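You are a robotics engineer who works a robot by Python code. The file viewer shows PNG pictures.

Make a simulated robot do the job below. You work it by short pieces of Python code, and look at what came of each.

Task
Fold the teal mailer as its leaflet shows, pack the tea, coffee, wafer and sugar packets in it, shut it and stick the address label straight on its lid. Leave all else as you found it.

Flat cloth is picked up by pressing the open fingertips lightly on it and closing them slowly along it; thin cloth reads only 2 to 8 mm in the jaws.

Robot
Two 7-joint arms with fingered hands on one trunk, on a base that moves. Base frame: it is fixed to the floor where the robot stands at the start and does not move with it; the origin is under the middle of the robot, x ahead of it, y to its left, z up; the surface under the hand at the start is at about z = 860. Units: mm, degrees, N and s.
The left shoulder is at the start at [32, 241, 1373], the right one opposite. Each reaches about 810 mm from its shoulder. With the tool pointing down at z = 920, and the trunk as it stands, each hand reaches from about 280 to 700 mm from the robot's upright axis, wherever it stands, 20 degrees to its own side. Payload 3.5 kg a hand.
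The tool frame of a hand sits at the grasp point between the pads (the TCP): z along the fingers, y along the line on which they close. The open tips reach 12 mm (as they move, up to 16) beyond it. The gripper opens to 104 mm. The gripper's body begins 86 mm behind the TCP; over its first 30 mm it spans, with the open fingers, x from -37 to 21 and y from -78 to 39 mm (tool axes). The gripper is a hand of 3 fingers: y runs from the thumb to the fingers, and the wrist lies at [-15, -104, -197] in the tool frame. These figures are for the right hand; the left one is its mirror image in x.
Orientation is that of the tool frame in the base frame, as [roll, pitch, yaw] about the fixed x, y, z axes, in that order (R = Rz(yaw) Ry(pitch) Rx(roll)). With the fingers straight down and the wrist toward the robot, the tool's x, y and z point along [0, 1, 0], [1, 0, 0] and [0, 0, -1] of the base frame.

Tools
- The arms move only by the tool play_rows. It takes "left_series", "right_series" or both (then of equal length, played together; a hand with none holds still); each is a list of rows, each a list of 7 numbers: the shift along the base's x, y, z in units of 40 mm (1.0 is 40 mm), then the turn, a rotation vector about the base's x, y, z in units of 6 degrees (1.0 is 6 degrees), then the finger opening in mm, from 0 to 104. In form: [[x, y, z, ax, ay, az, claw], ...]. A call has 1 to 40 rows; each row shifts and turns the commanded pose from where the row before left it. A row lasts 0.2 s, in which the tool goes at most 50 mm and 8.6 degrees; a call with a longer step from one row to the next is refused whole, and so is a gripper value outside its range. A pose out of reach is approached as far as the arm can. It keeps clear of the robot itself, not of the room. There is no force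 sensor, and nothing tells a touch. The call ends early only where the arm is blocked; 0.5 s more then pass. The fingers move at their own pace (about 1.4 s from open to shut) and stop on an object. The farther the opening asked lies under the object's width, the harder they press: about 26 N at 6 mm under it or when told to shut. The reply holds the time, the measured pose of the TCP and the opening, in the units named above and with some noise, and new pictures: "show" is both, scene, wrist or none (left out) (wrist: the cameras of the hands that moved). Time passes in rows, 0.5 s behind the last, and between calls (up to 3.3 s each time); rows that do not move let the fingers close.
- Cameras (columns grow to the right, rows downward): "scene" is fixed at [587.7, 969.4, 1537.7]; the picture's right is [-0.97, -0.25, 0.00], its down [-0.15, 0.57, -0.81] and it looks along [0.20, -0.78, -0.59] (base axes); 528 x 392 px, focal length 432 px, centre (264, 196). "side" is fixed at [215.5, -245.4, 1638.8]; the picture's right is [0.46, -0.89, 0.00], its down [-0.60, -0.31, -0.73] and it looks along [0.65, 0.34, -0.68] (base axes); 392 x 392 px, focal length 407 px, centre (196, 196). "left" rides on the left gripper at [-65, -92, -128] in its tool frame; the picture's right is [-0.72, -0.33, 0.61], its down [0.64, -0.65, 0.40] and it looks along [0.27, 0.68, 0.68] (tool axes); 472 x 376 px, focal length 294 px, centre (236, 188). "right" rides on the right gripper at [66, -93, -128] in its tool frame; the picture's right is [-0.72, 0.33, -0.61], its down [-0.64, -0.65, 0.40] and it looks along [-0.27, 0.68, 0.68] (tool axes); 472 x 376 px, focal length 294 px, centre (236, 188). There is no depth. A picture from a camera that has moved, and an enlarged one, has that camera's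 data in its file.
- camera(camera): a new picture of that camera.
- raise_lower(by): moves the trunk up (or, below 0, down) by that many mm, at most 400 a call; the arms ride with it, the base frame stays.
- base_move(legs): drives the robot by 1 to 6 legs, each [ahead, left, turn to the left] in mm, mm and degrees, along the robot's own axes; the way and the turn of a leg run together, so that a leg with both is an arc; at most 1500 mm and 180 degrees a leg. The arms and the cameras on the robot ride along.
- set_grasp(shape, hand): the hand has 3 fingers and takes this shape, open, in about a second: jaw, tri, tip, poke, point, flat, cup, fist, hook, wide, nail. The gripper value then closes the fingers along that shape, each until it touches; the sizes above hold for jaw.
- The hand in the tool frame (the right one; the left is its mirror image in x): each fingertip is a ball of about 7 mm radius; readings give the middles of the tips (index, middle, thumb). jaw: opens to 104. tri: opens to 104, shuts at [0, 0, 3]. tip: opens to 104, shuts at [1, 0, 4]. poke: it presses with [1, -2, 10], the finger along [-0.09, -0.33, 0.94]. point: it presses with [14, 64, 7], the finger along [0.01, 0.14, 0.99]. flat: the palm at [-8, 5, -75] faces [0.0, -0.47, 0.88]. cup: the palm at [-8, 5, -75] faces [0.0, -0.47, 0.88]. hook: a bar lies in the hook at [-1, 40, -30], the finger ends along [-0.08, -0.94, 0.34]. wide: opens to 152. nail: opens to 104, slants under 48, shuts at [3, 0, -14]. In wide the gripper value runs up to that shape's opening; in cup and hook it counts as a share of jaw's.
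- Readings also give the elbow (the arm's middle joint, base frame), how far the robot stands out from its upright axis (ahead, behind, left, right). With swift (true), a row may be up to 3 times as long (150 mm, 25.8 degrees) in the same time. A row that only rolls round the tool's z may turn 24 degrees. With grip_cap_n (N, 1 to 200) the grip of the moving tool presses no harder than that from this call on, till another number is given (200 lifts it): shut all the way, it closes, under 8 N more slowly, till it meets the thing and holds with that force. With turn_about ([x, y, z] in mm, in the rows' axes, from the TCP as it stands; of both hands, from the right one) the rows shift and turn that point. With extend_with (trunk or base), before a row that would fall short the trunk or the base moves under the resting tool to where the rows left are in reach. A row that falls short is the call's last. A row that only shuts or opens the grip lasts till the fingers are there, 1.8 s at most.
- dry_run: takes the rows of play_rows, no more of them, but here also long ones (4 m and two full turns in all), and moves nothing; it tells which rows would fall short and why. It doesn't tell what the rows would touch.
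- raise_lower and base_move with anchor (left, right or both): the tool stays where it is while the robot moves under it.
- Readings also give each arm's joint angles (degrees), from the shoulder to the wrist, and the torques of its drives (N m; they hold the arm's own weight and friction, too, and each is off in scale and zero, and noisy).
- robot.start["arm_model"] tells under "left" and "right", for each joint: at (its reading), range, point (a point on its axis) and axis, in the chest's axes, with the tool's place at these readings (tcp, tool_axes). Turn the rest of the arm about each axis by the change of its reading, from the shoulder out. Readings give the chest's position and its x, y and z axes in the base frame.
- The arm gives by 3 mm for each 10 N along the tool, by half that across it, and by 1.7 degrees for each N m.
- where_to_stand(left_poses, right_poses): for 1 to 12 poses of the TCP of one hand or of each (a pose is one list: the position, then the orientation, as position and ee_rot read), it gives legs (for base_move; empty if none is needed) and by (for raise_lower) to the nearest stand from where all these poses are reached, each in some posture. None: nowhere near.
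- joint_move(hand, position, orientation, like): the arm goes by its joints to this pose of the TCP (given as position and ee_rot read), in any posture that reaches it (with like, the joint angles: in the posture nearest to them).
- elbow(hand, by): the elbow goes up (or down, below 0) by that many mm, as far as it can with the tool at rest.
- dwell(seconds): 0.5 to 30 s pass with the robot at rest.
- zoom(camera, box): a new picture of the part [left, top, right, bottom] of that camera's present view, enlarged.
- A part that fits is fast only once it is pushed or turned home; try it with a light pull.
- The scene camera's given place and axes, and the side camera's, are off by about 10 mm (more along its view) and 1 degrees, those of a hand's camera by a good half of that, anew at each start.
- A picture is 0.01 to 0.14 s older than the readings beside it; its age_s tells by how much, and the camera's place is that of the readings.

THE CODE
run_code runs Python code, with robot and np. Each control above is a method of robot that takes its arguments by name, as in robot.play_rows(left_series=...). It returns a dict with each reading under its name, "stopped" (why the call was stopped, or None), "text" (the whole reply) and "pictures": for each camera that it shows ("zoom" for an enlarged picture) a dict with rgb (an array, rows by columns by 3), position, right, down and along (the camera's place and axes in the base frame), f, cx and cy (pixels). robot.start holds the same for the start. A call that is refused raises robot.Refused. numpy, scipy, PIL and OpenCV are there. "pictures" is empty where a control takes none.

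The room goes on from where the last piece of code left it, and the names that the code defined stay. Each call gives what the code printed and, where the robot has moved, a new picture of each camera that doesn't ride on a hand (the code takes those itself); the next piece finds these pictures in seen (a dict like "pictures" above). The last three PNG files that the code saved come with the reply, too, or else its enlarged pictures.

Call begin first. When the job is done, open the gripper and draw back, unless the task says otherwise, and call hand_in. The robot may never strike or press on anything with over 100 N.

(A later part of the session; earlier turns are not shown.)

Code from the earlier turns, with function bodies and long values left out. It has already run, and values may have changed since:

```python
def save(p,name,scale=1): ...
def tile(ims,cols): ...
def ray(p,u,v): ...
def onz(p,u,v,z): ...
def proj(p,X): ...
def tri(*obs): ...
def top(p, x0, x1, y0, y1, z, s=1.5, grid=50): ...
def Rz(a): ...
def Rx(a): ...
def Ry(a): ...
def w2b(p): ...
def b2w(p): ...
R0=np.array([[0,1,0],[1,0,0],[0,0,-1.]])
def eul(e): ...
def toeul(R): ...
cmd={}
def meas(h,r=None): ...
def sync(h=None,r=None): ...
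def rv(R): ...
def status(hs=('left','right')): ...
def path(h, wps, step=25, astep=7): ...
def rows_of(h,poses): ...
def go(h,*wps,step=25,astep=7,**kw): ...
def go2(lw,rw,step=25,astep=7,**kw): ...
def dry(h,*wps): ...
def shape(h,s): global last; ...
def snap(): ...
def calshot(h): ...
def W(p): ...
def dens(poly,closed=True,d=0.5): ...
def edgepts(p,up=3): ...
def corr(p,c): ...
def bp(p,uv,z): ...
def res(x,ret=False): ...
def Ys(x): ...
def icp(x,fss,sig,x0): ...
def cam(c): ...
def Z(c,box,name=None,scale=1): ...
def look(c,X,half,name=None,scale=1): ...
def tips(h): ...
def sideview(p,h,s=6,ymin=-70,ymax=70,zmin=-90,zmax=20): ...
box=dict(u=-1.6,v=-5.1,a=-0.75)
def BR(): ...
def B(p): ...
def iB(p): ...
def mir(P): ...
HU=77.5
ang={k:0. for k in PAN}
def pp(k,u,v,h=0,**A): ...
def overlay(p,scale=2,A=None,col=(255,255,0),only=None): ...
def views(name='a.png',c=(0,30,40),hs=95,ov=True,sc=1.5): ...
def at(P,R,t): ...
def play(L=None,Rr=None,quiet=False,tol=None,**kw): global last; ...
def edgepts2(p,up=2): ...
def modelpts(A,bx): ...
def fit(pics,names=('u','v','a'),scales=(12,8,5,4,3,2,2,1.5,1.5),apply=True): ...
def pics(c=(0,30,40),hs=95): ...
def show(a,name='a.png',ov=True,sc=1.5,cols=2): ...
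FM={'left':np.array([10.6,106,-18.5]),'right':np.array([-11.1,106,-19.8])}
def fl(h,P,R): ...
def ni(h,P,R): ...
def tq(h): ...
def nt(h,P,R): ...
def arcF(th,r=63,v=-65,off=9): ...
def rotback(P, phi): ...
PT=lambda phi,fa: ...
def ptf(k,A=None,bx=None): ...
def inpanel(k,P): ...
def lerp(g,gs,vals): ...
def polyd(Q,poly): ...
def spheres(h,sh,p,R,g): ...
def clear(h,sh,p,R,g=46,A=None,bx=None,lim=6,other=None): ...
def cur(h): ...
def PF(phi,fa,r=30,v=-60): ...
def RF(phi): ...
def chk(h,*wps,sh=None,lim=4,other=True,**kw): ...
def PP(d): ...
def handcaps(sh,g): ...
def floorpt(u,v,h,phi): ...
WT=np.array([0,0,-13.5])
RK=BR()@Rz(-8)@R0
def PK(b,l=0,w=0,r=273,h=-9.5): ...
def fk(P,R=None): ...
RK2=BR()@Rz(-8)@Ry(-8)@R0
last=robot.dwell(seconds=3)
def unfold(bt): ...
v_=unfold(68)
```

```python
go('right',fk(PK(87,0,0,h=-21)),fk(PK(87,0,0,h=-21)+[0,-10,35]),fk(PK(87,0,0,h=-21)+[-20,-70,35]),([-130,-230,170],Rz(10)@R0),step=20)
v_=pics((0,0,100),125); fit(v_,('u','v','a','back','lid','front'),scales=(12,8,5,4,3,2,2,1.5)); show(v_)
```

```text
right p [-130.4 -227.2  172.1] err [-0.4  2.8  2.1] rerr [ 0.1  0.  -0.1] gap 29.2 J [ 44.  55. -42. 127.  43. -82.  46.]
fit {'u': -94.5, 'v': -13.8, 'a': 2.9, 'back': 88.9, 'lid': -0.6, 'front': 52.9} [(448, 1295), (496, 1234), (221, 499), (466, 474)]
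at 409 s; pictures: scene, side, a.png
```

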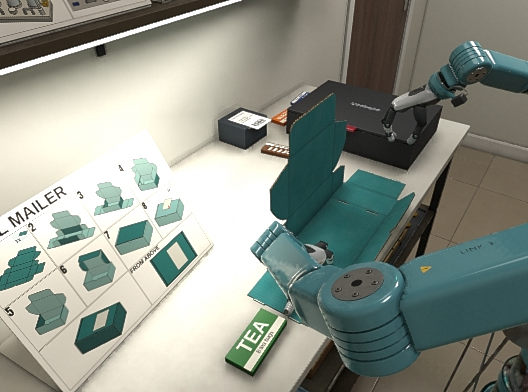

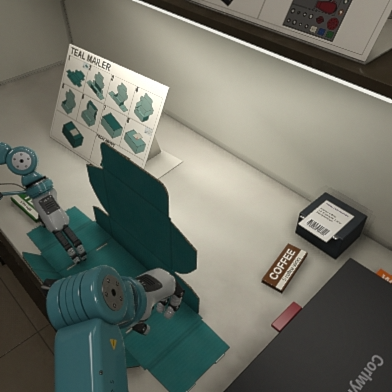

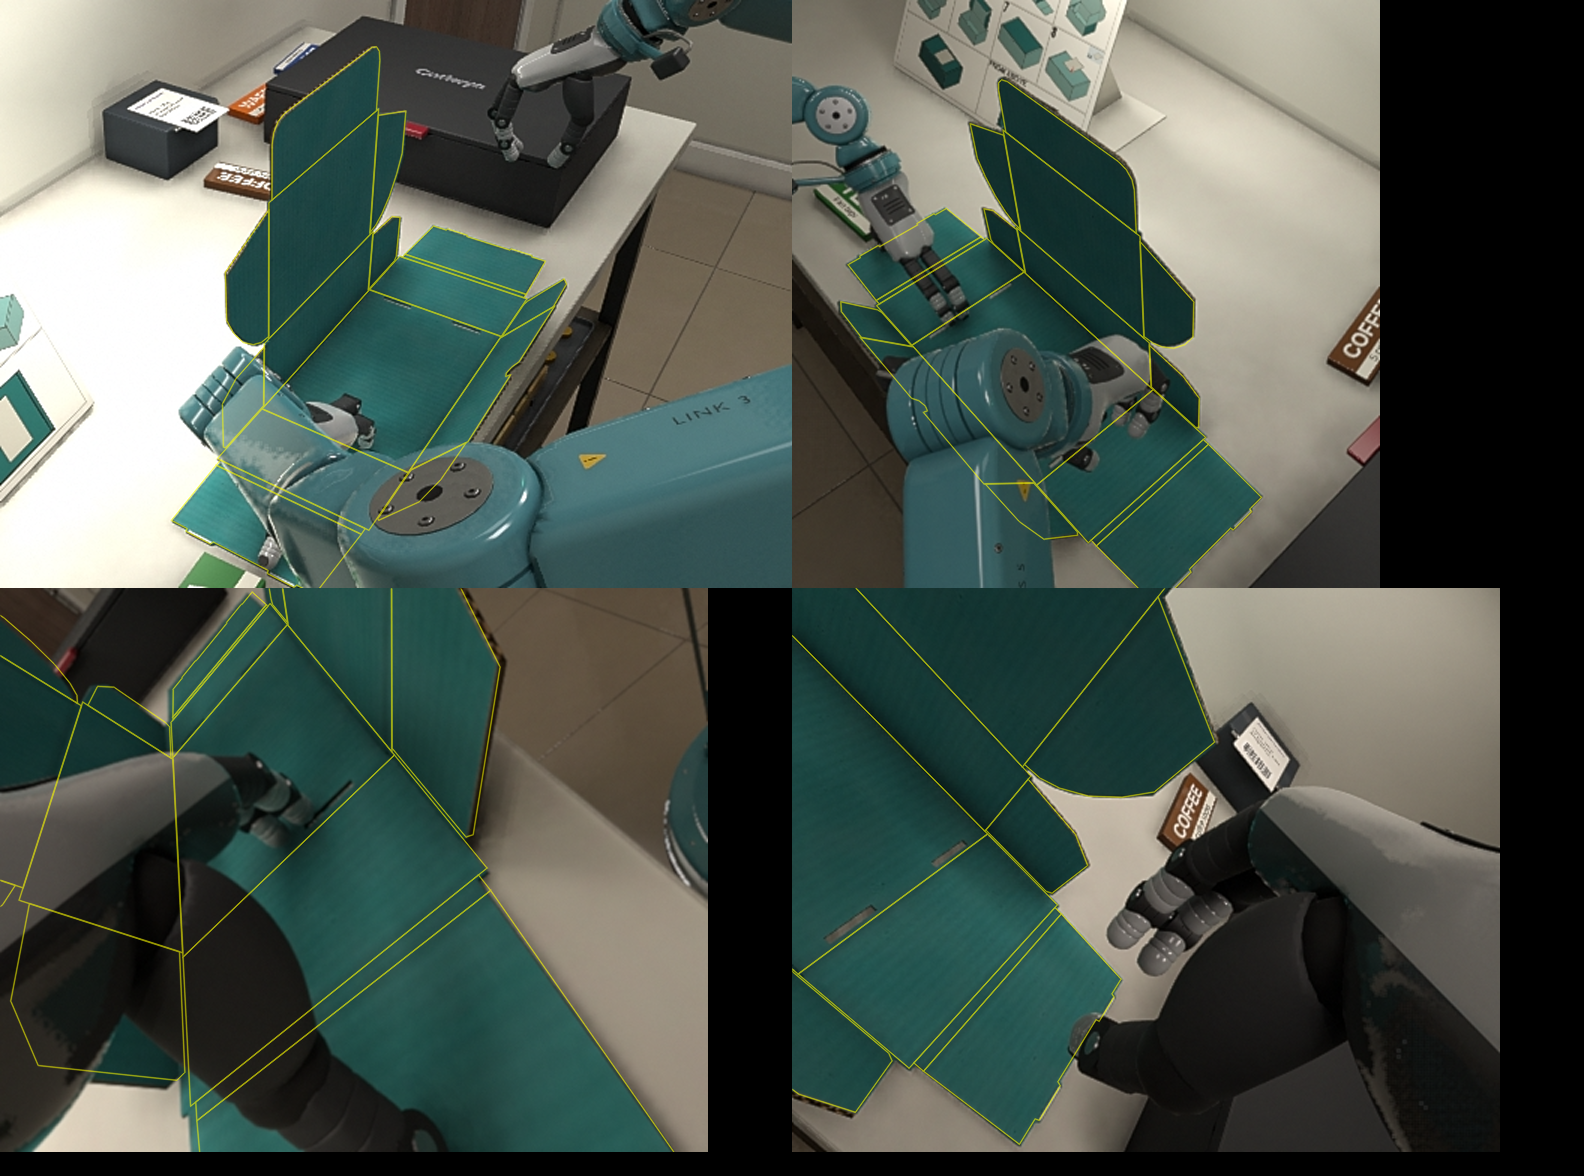

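```python
RL=BR()@Rz(-90)@R0
go('left',(cmd['left'][0]+[0,0,18],),(at(floorpt(8,180,20,0),RL,WT),RL),(at(floorpt(8,180,1,0),RL,WT),RL),step=8); print(iB(tips('left')),tq('left'))
RFf=BR()@Rz(30)@Ry(-8)@R0
def PF(fa,r=58,v=-35,h=-9): return pp('front',-HU-r,v,h,front=fa)
Pst=PF(53)+BR()@[-40,-15,10]
w=[([-200,-200,120],RFf),fl('right',Pst+[-10,0,20],RFf)]
print(chk('right',*w),dry('right',*w,fl('right',PF(53),RFf),fl('right',PF(90),RFf),fl('right',PF(122),RFf)))
for fa in (53,70,90,110,124): print(fa,clear('right','flat',*fl('right',PF(fa),RFf),A={'front':fa},other=cur('left')),{k:v for k,v in clear(*cur('left'),A={'front':fa},lim=25).items() if 'fe' in k or 'front' in k})
```

```text
left p [-97.4 165.4  -5.2] err [-1.7 -1.   5.8] rerr [-0.7 -0.2  0.2] gap 151.5 J [ 68.  35. -91.  68. 115. -49. -74.]
[[  0.5  96.5  10.1]
 [ 17.   94.8   9.9]
 [  6.8 263.5   9.8]] [8.6 2.7 2.7 1.1 0.  0.2 0.1]
{} right hand would fall short: row 3, 4 (row 3: joint 4 at its end (1 is at the shoulder); short by 21.0 mm and 0.0 degrees; another posture of the arm reaches the last pose; with extend_with the robot looks for a place from which the rows are in reach)
right fingertips at the last pose, as now bent (base frame): [[465.0, 149.0, 882.0], [469.0, 130.0, 882.0], [424.0, 133.0, 877.0]]
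53 {'middletip/front': 0, 'middle/front': 2} {}
70 {'middletip/front': 0, 'middle/front': 6} {}
90 {'middletip/front': 0} {}
110 {'middletip/front': 0} {}
124 {'middletip/front': 0} {'body/feL': 21}
at 411 s; pictures: scene, side
```

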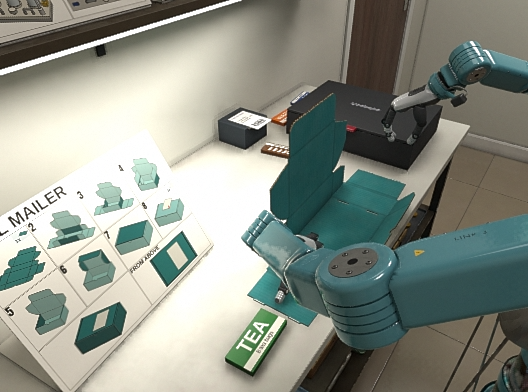

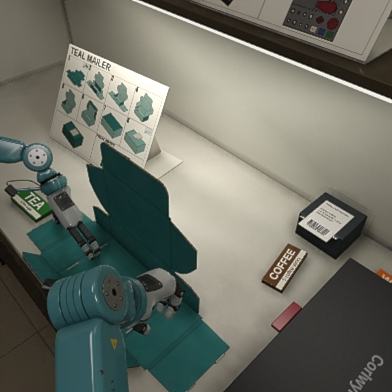

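```python
RFf=BR()@Rz(50)@Ry(-15)@R0
Pst=PF(53)+BR()@[-35,-45,5]
w=[([-200,-215,105],RFf),([-290,-205,50],RFf),fl('right',Pst+[-10,-20,10],RFf)]
print(chk('right',*w),dry('right',*w,fl('right',PF(53),RFf),fl('right',PF(90),RFf),fl('right',PF(122),RFf)))
for fa in (53,90,124): print(fa,clear('right','flat',*fl('right',PF(fa),RFf),A={'front':fa},other=cur('left')))
go('right',*w,step=20)
shape('right','flat'); go('right',(None,None,104,4),quiet=True); FM['right']=np.array(last['right_fingertips'][1])
go('right',fl('right',Pst,RFf),fl('right',PF(50),RFf),*[fl('right',PF(a),RFf) for a in np.arange(55,116,5)],step=10)
ang['front']=110
v_=pics((-20,0,60),100); fit(v_,('u','v','a','front'),scales=(12,8,5,4,3,2,2,1.5)); show(v_); print(inpanel('front',tips('right')))
```

```text
{} every row is in reach
right fingertips at the last pose, as now bent (base frame): [[474.0, 123.0, 872.0], [484.0, 107.0, 872.0], [441.0, 95.0, 862.0]]
53 {'middletip/front': 0, 'middle/front': 1}
90 {'middletip/front': 0}
124 {'middletip/front': 0}
right p [-323.1 -190.7    9.5] err [-1.   2.1 -1.9] rerr [0.1 0.  0.1] gap 29.2 J [-13.  71. -40. 131.  16. -15.  21.]
right flat [[11.4, 92.3, -21.0], [-10.7, 102.2, -15.3], [44.8, 54.3, -46.0]] 96.2
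right p [-220.8 -123.1   11.8] err [-0.1 -0.1  0.8] rerr [0.2 0.1 0.3] gap 96.2 J [ 19.  54. -55. 119.  36. -30.   7.]
fit {'u': -91.1, 'v': -14.5, 'a': 4.8, 'front': 106.9} [(157, 1359), (129, 1082), (91, 346), (106, 420)]
[[-131.2  -25.3  -28.9]
 [-137.9  -31.4   -4.3]
 [-126.1  -38.1  -80.3]]
at 422 s; pictures: scene, side, a.png
```

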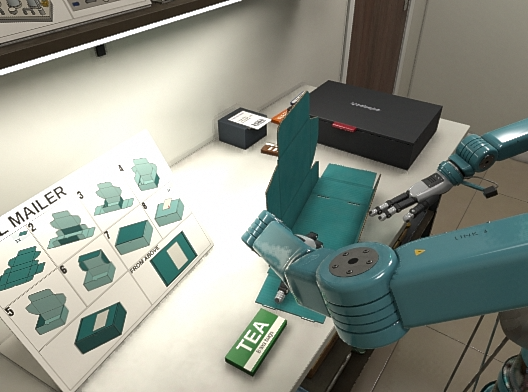

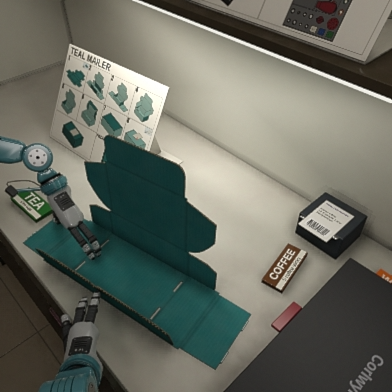

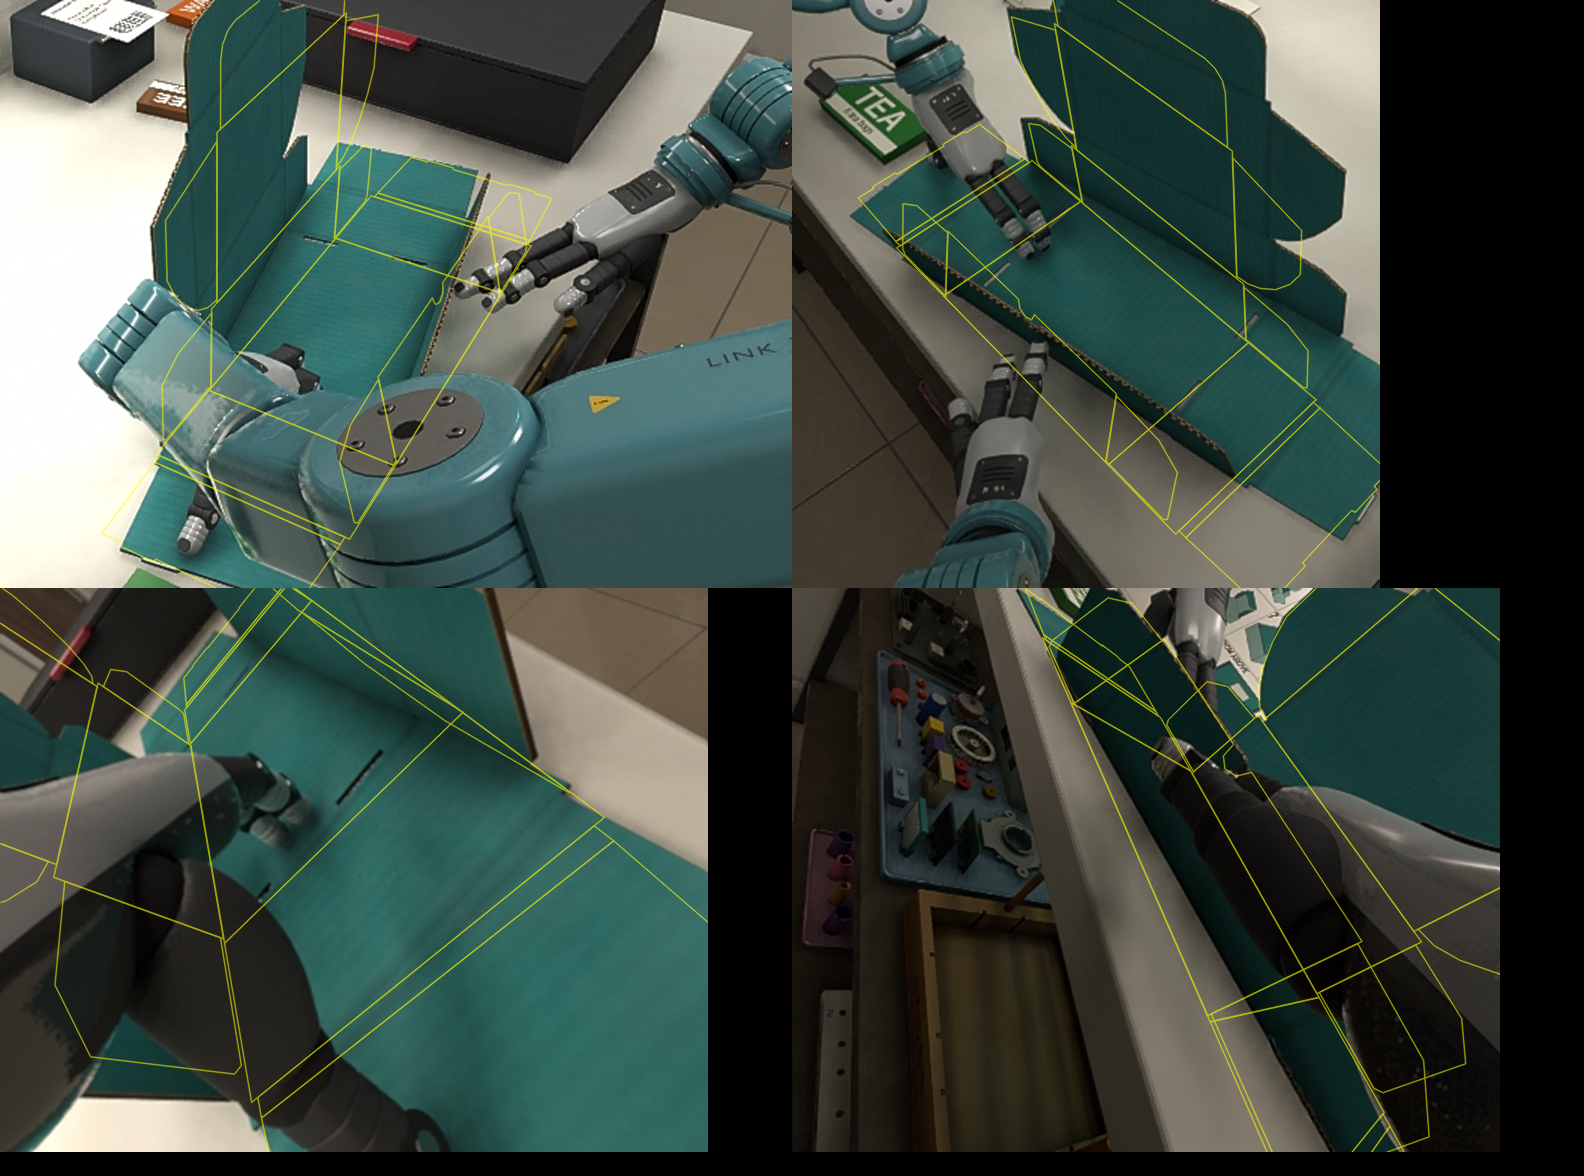

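```python
go('right',(cmd['right'][0]+[-45,-10,0],),step=10)
box.update(u=-57,v=-8,a=15.5); ang['front']=58
v_=pics((-20,0,60),110); fit(v_,('u','v','a','front'),scales=(20,15,12,8,5,4,3,2,2,1.5)); fit(v_,('u','v','a','front','back'),scales=(4,3,2,2,1.5)); show(v_); print(iB(tips('left')))
```

```text
right p [-266.  -132.2   11.4] err [-0.3  0.8  0.4] rerr [0.1 0.1 0.1] gap 96.2 J [  8.  57. -51. 126.  27. -29.  12.]
fit {'u': -57.2, 'v': -13.0, 'a': 14.3, 'front': 51.9} [(432, 1245), (388, 1208), (96, 315), (115, 424)]
fit {'u': -60.7, 'v': -13.9, 'a': 14.7, 'front': 55.1, 'back': 87.3} [(481, 1245), (652, 1208), (134, 315), (122, 424)]
[[ -9.7 101.5  10.3]
 [  6.6  98.4   8.6]
 [ 28.5 264.4   9.8]]
at 424 s; pictures: scene, side, a.png
```

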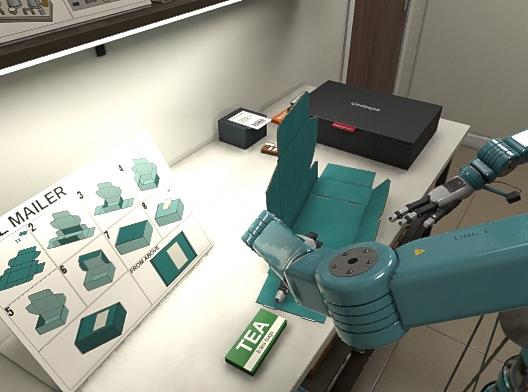

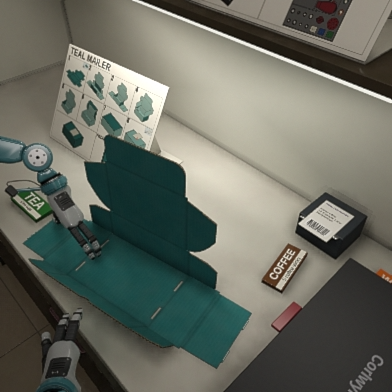

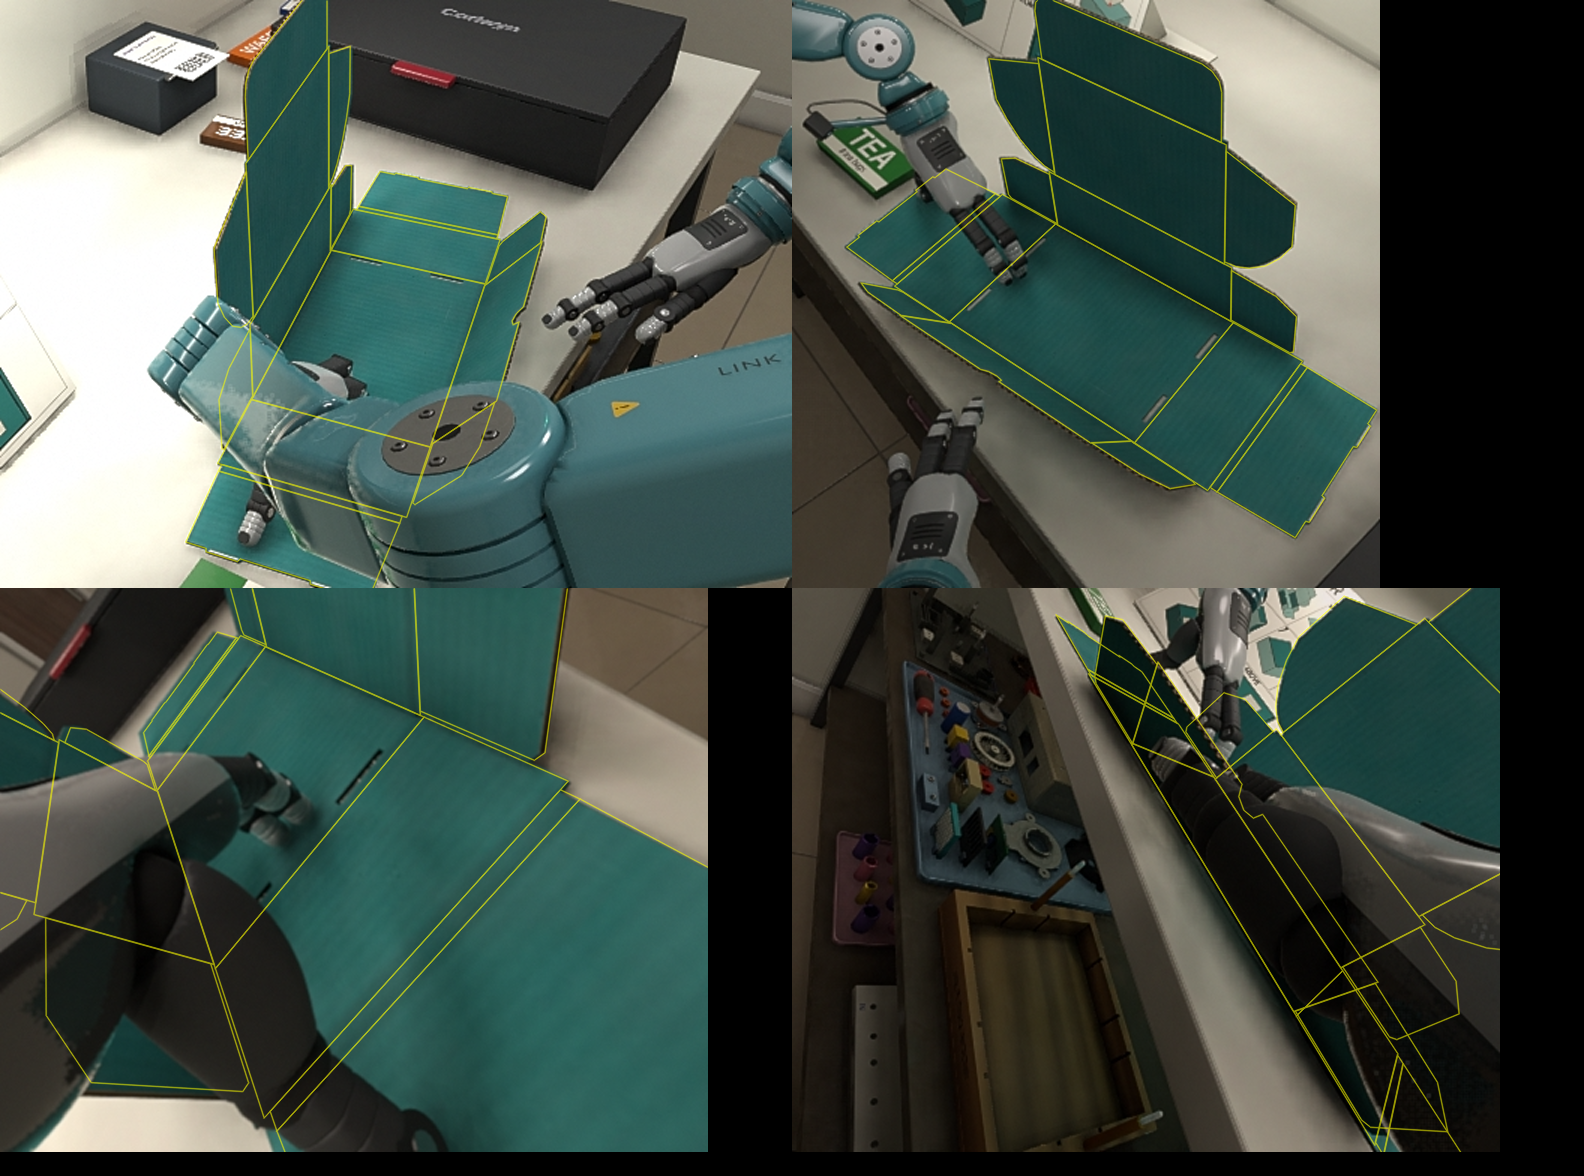

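```python
RL=BR()@Rz(-90)@R0
w=[(cmd['left'][0]+[0,0,30],),(B([0,130,60]),RL)]; print(chk('left',*w))
go('left',*w,step=15)
shape('left','jaw')
w=[(B([0,20,50]),RL,104),(B([0,20,22]),RL)]; print(chk('left',*w),dry('left',*w))
go('left',*w,step=15); go('left',(B([0,20,6]),RL),step=5); print(iB(tips('left')),tq('left'))
RFf=BR()@Rz(35)@Ry(-15)@R0
def PF(fa,r=62,v=20,h=-9): return pp('front',-HU-r,v,h,front=fa)
w=[fl('right',PF(52)+BR()@[-20,-10,0],RFf),fl('right',PF(52),RFf)]
print(chk('right',*w),dry('right',*w,fl('right',PF(122),RFf)))
print(clear('right','flat',*fl('right',PF(122),RFf),A={'front':122},other=cur('left'),lim=20),{k:v for k,v in clear(*cur('left'),A={'front':122},lim=20).items() if 'floor' not in k and 'table' not in k})
go('right',*w,*[fl('right',PF(a),RFf) for a in np.arange(55,111,5)],step=10)
ang['front']=107
v_=pics((-20,0,60),100); fit(v_,('u','v','a','front'),scales=(12,8,5,4,3,2,2,1.5)); show(v_); print(inpanel('front',tips('right')))
```

```text
{'middletip/floor': (2, 0), 'indextip/floor': (3, 0)}
left p [-94.6 112.   62.7] err [-1.   0.1  2.7] rerr [ 0.3 -0.  -0.1] gap 151.8 J [ 78.  36. -97.  84. 102. -41. -39.]
left jaw [[-5.6, 58.9, 2.3], [11.2, 60.1, 2.6], [-1.0, -59.6, 0.9]] 96.6
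{'wrist/wingL': (3, 12)} every row is in reach
left fingertips at the last pose, as now bent (base frame): [[630.0, 113.0, 880.0], [647.0, 110.0, 879.0], [651.0, 228.0, 882.0]]
left p [-66.2   6.7  23. ] err [-0.5  1.3  1. ] rerr [ 0.2 -0.1 -0.1] gap 96.2 J [ 74.  15. -97.  64. 101. -39. -39.]
left p [-66.3   5.5  12.5] err [-0.5  0.1  6.5] rerr [-0.6 -0.4  0. ] gap 95.2 J [ 72.  15. -96.  62. 101. -38. -42.]
[[ -7.  -38.   10.5]
 [ 11.  -38.4   9.4]
 [ -0.   78.7   9.7]] [ 9.7  1.2  2.5  0.3 -0.1  0.   0.1]
{'middletip/front': (4, 4)} every row is in reach
right fingertips at the last pose, as now bent (base frame): [[572.0, 191.0, 922.0], [593.0, 176.0, 919.0], [521.0, 196.0, 933.0]]
{'middletip/front': -1, 'indextip/front': 20, 'middle/front': 11} {'thumb/front': 20, 'index/front': 19, 'body/front': 20, 'wrist/lid': 5, 'wrist/tuck': 14, 'wrist/wingL': 2}
right p [-199.5  -79.6   16.5] err [-0.3 -1.4  0.5] rerr [ 0.  -0.1  0.4] gap 96.2 J [ 20.  43. -53. 117.  28. -39.  12.]
fit {'u': -57.2, 'v': -12.8, 'a': 13.6, 'front': 106.6} [(575, 1305), (515, 1209), (505, 692), (332, 837)]
[[-135.3   29.2  -31.8]
 [-141.9   19.    -9.3]
 [-129.9   27.1  -84.8]]
at 439 s; pictures: scene, side, a.png
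```

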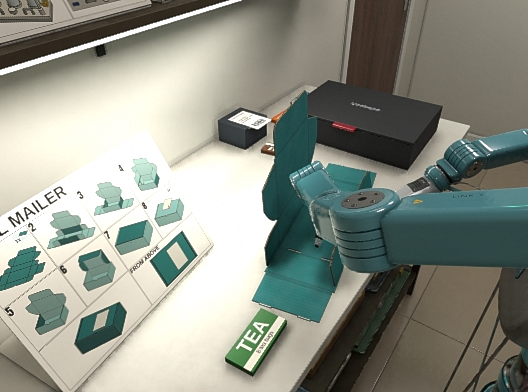

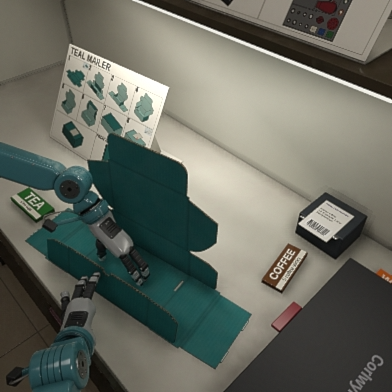

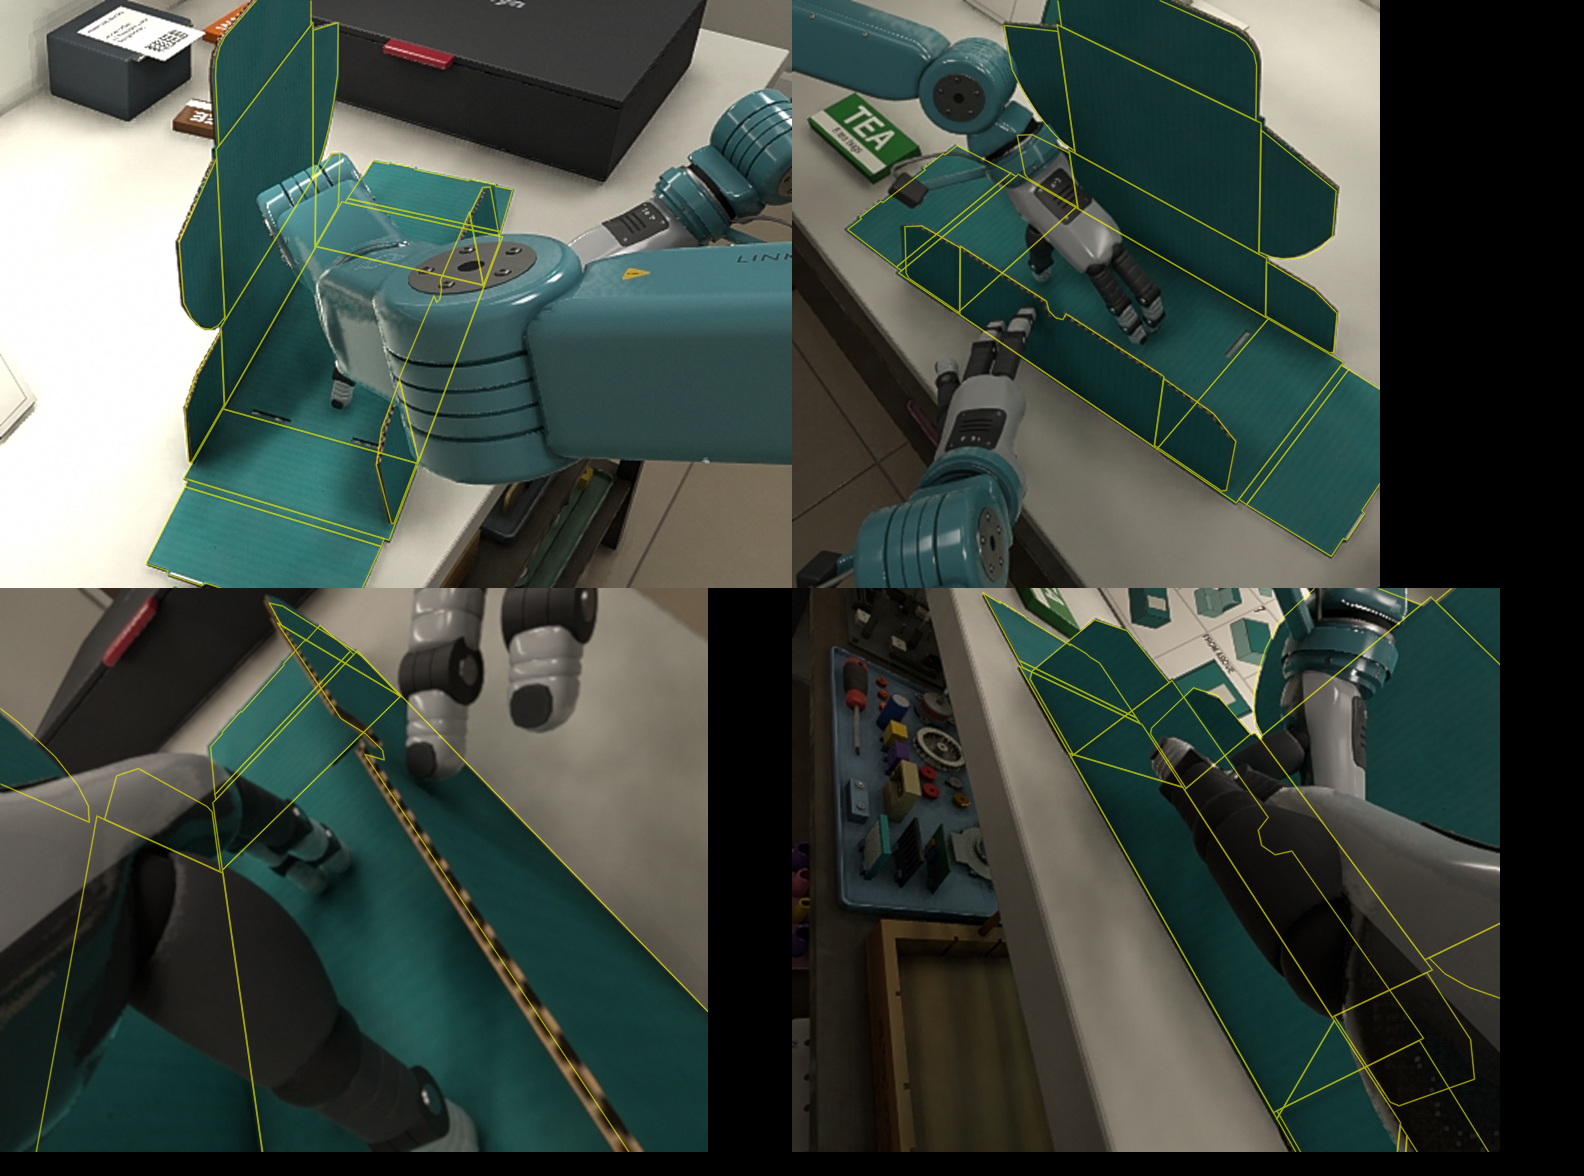

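```python
go('right',*[fl('right',PF(a,r=63,v=23),RFf) for a in (110,114,117,120)],step=6)
last=robot.dwell(seconds=1.5); ang['front']=119
v_=pics((-20,0,60),100); fit(v_,('u','v','a','front'),scales=(8,5,4,3,2,2,1.5))
go('right',*[fl('right',PF(a,r=63,v=23),RFf) for a in np.arange(115,69,-6)],step=10)
last=robot.dwell(seconds=2); ang['front']=87
v_=pics((-20,0,60),100); fit(v_,('u','v','a','front'),scales=(8,5,4,3,2,2,1.5)); show(v_); print(inpanel('front',tips('right')))
```

```text
right p [-185.9  -71.    14.8] err [-0.2 -0.7  1.1] rerr [ 0.3 -0.3  0.1] gap 96.2 J [ 22.  41. -54. 114.  29. -38.  11.]
fit {'u': -57.3, 'v': -12.4, 'a': 13.6, 'front': 118.7} [(518, 1258), (496, 1179), (329, 580), (358, 820)]
right p [-234.8  -82.8   11.7] err [ 0.3 -0.9 -0.6] rerr [0.1 0.  0. ] gap 96.2 J [ 13.  45. -52. 122.  22. -39.  15.]
fit {'u': -57.1, 'v': -12.9, 'a': 13.6, 'front': 91.6} [(506, 1156), (512, 1183), (285, 339), (217, 797)]
[[-135.7   34.2  -50.1]
 [-133.1   22.4  -28.7]
 [-144.3   32.5 -102.6]]
at 455 s; pictures: scene, side, a.png
```

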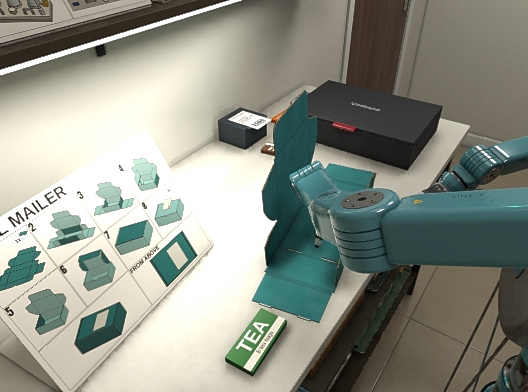

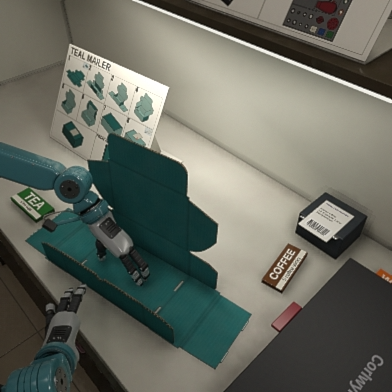

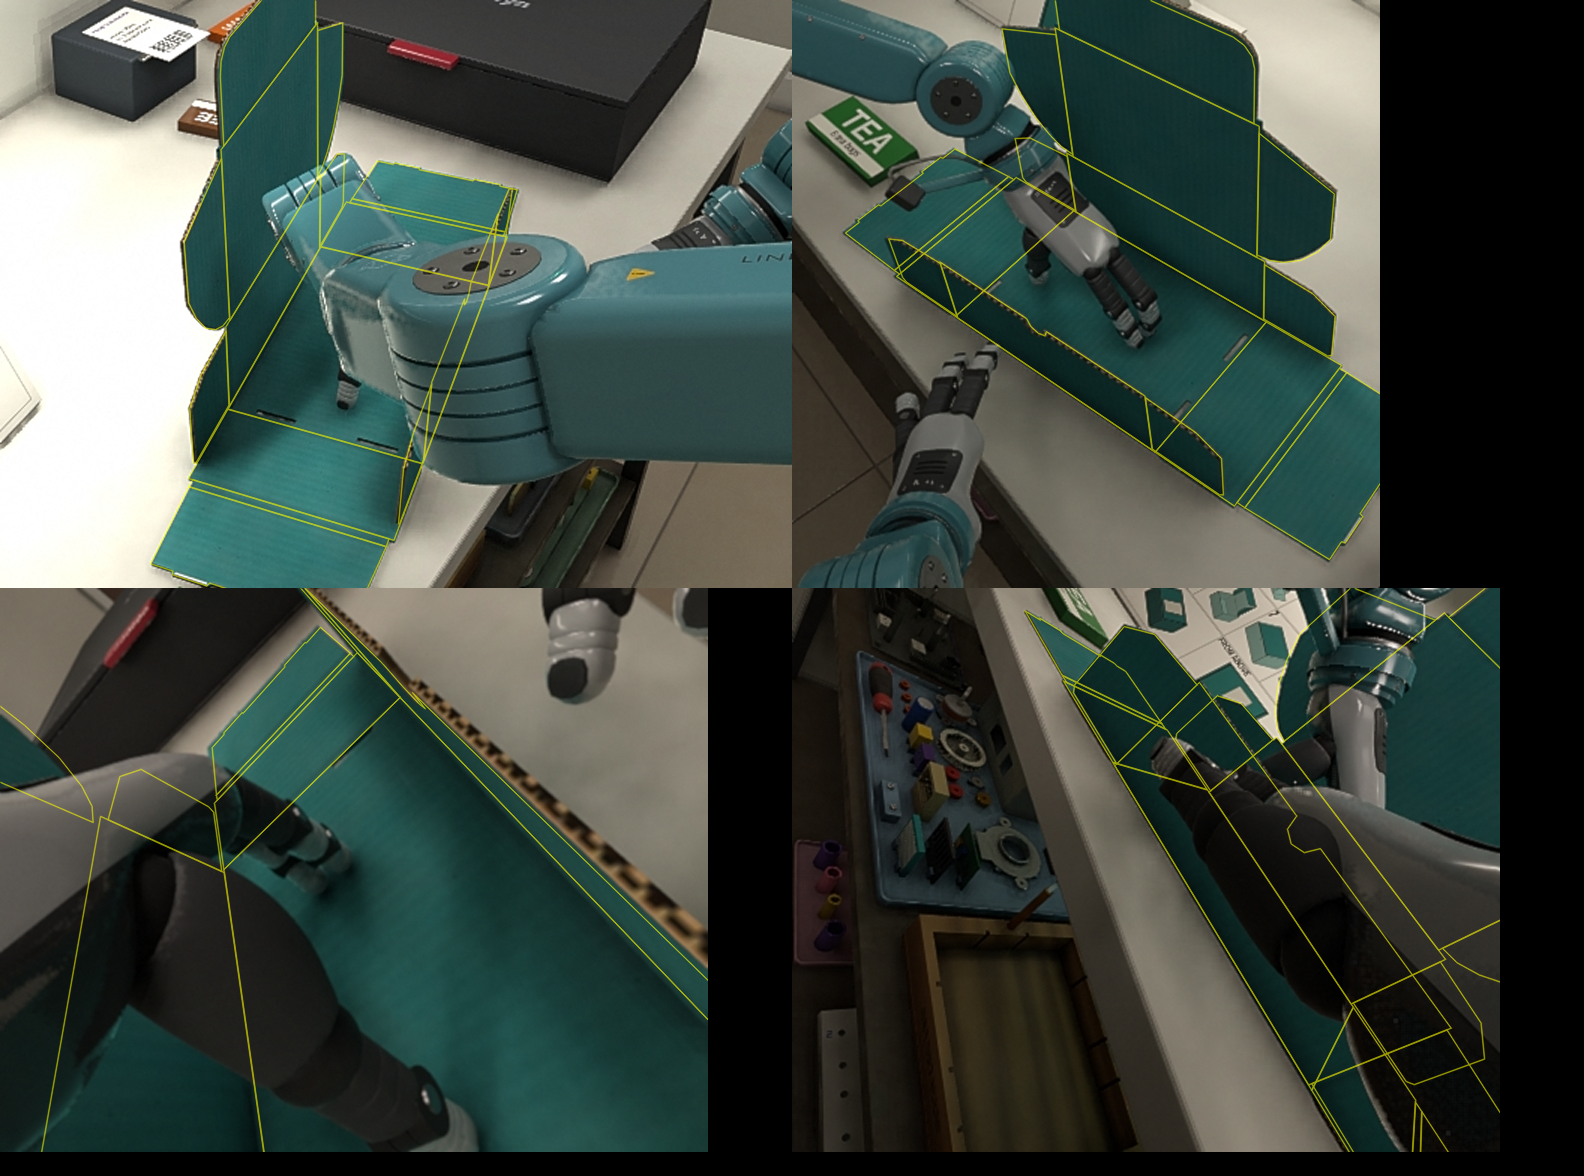

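```python
ang['front']=90.5
go('right',(cmd['right'][0]+[-50,-60,10],),([-330,-260,40],Rz(50)@Ry(-10)@R0),step=20)
go('left',(cmd['left'][0]+[0,0,14],),(B([-55,10,20]),RL),step=10)
tg=dict(u=-160,v=-12,a=1.3); b0=dict(box)
def LP(t):
    a=b0['a']+(tg['a']-b0['a'])*min(1,t*1.5); c=np.array([b0['u']+(tg['u']-b0['u'])*t,b0['v']+(tg['v']-b0['v'])*t,0])
    return (c+Rz(a)@[-63.5,10,20],Rz(a-90)@R0)
print(dry('left',LP(1)))
go('left',*[LP(t) for t in np.linspace(0,1,16)],step=10)
box.update(tg)
v_=pics((0,0,60),110); fit(v_,('u','v','a'),scales=(20,15,12,8,5,4,3,2,2,1.5)); show(v_)
```

```text
right p [-329.2 -259.6   36.9] err [ 0.8  0.4 -3.1] rerr [-0.  0. -0.] gap 96.2 J [-33.  93. -23. 134. -33. -12.  84.]
left p [-114.8  -14.8   20. ] err [-1.9  1.3  0. ] rerr [ 0.2 -0.   0. ] gap 95.8 J [  77.   17. -104.   78.   90.  -32.  -20.]
every row is in reach
left fingertips at the last pose, as now bent (base frame): [[468.0, 168.0, 879.0], [483.0, 162.0, 878.0], [514.0, 276.0, 881.0]]
left p [-225.2   -2.9   22. ] err [-1.5  0.5  2. ] rerr [ 0.1 -0.3  0.1] gap 94.9 J [  78.   26. -110.  102.   76.  -31.  -12.]
fit {'u': -152.7, 'v': -14.9, 'a': -1.7} [(264, 1015), (187, 872), (36, 141), (98, 244)]
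at 467 s; pictures: scene, side, a.png
```

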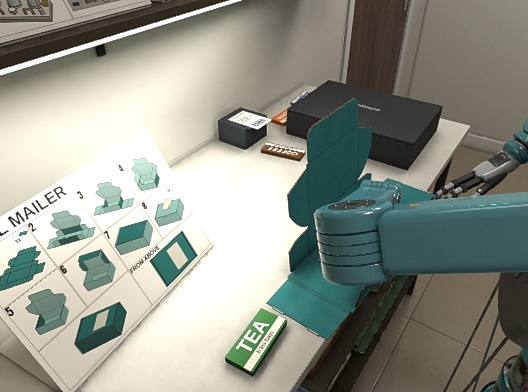

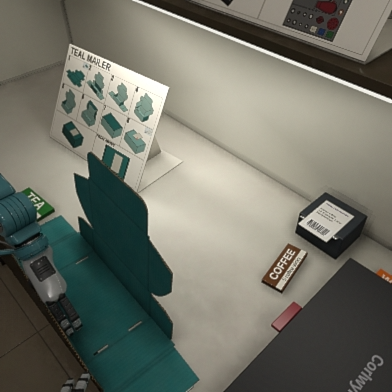

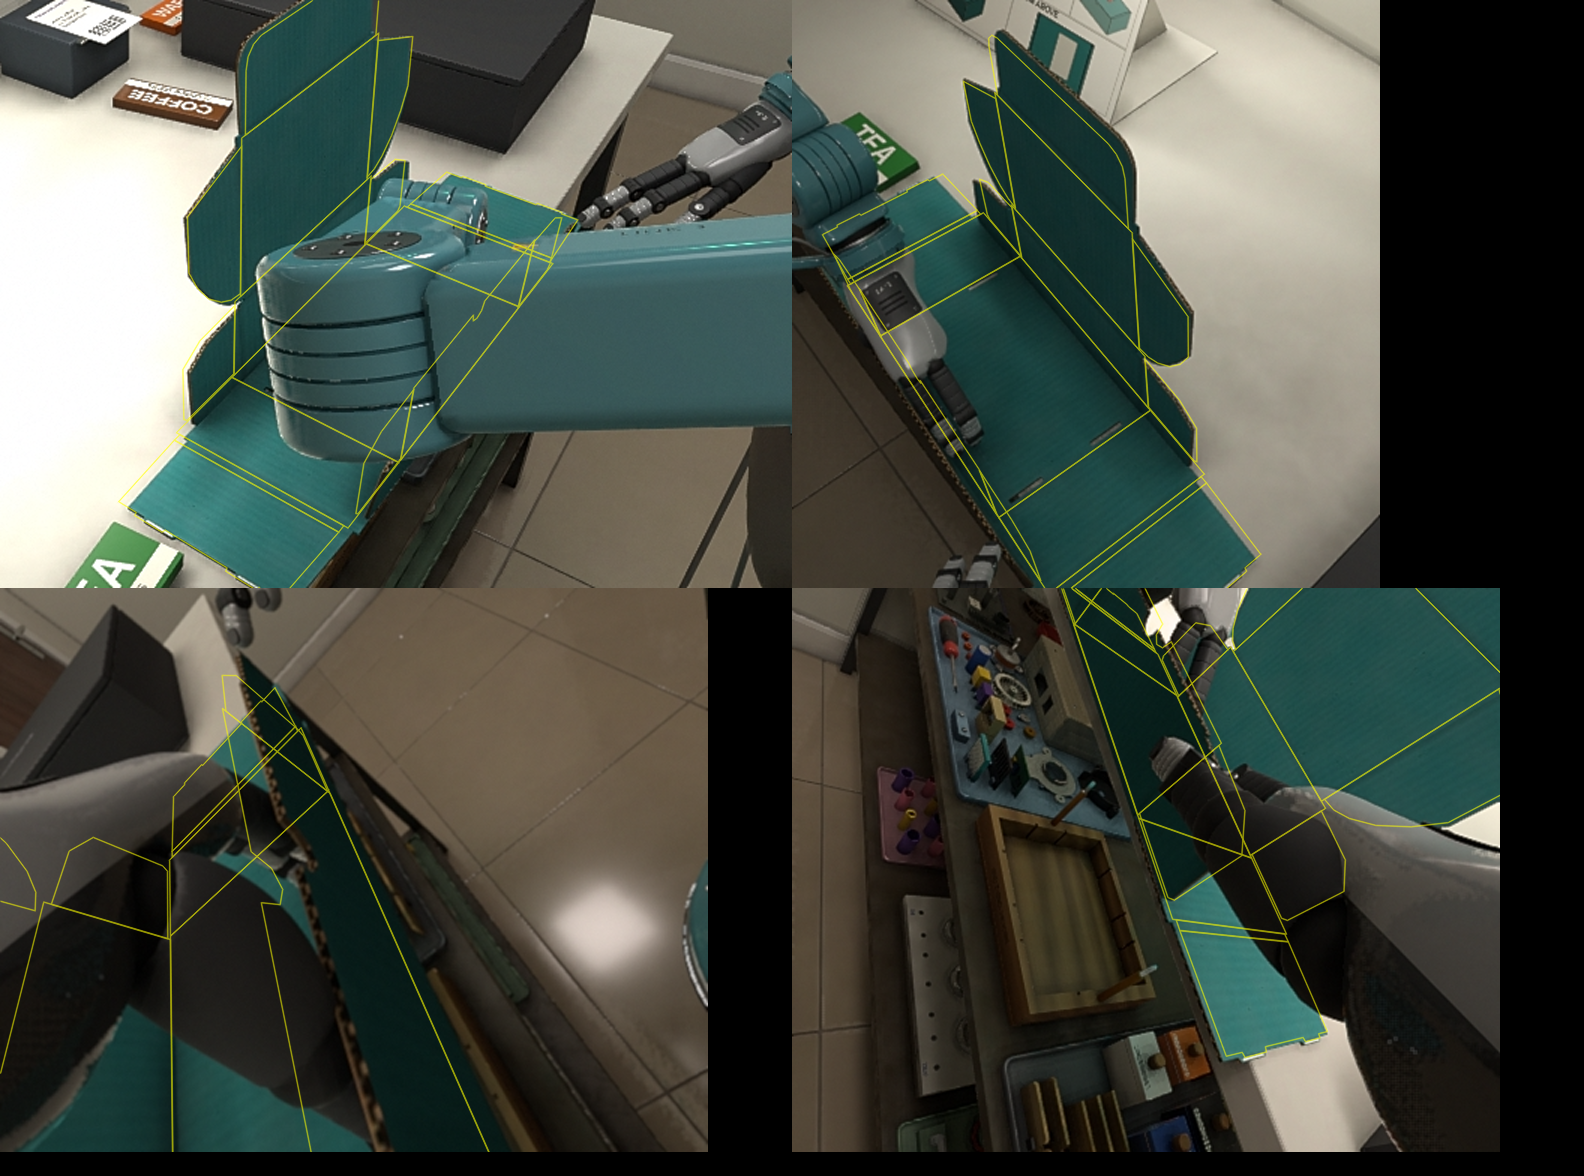

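```python
go2([(cmd['left'][0]+[50,0,0],)],[(cmd['right'][0]+[-15,-25,0],)],step=10)
box.update(u=-159,v=-14,a=-1); ang['back']=85; ang['front']=88
v_=pics((0,0,60),110); fit(v_,('u','v','a','back','front'),scales=(10,8,5,4,3,2,2,1.5)); show(v_)
```

```text
left p [-175.8   -3.    22. ] err [-2.1  0.5  2. ] rerr [ 0.1 -0.2  0. ] gap 98.1 J [  77.   23. -106.   89.   92.  -34.  -30.]
right p [-344.8 -286.9   39. ] err [ 0.2 -1.9 -1. ] rerr [-0.1  0.1 -0. ] gap 96.2 J [-14.  99. -47. 133. -74. -13. 124.]
fit {'u': -161.0, 'v': -15.1, 'a': -1.3, 'back': 84.1, 'front': 85.0} [(430, 928), (481, 948), (294, 331), (93, 258)]
at 468 s; pictures: scene, side, a.png
```

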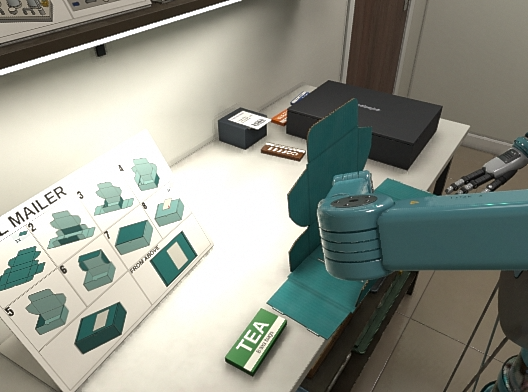

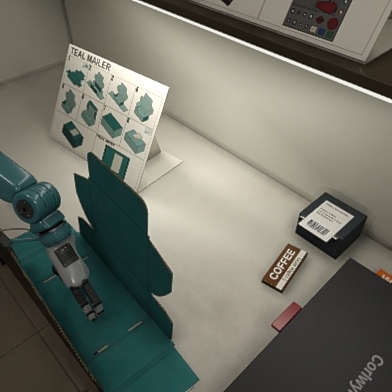

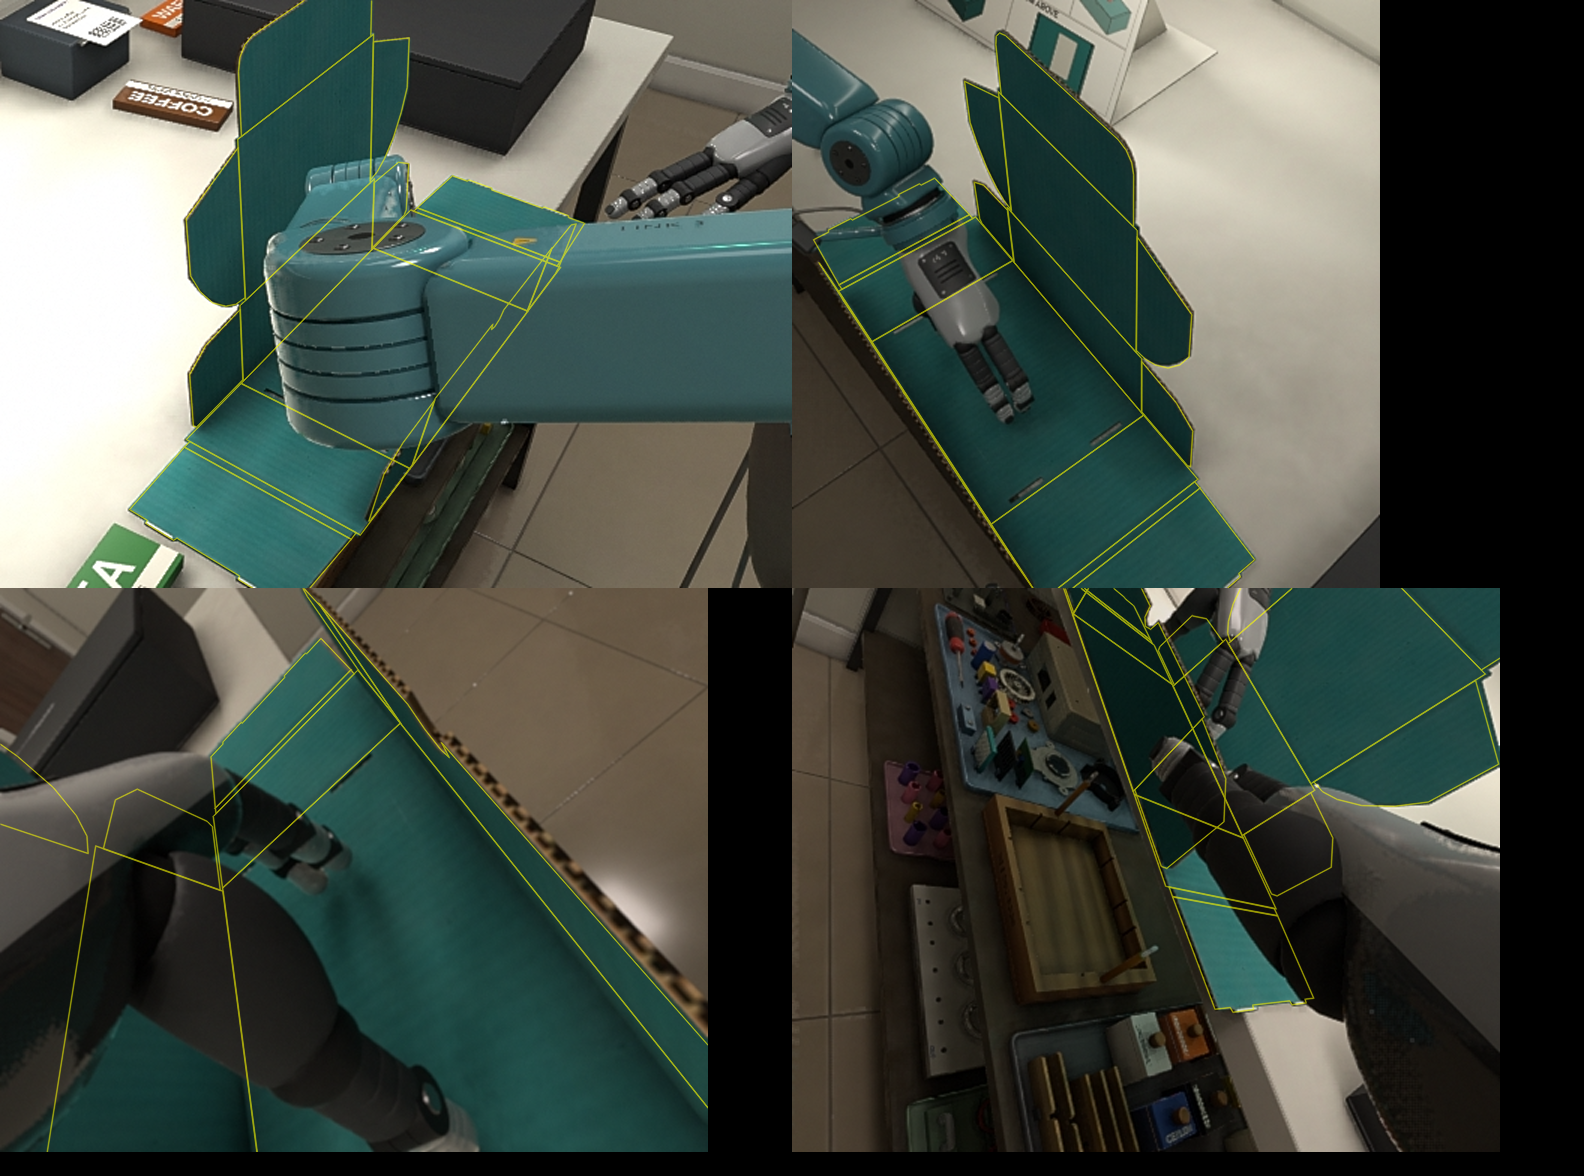

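```python
for i in range(2):
    last=robot.dwell(seconds=30)
    v_=pics((0,0,60),110); fit(v_,('back','front'),scales=(4,3,2,2,1.5))
```

```text
fit {'back': 84.1, 'front': 84.9} [(448, 910), (490, 937), (299, 342), (93, 289)]
fit {'back': 84.1, 'front': 84.9} [(453, 938), (493, 937), (299, 343), (90, 258)]
at 528 s; pictures: scene, side, 554_zoom.png, 558_zoom.png, 559_zoom.png
```

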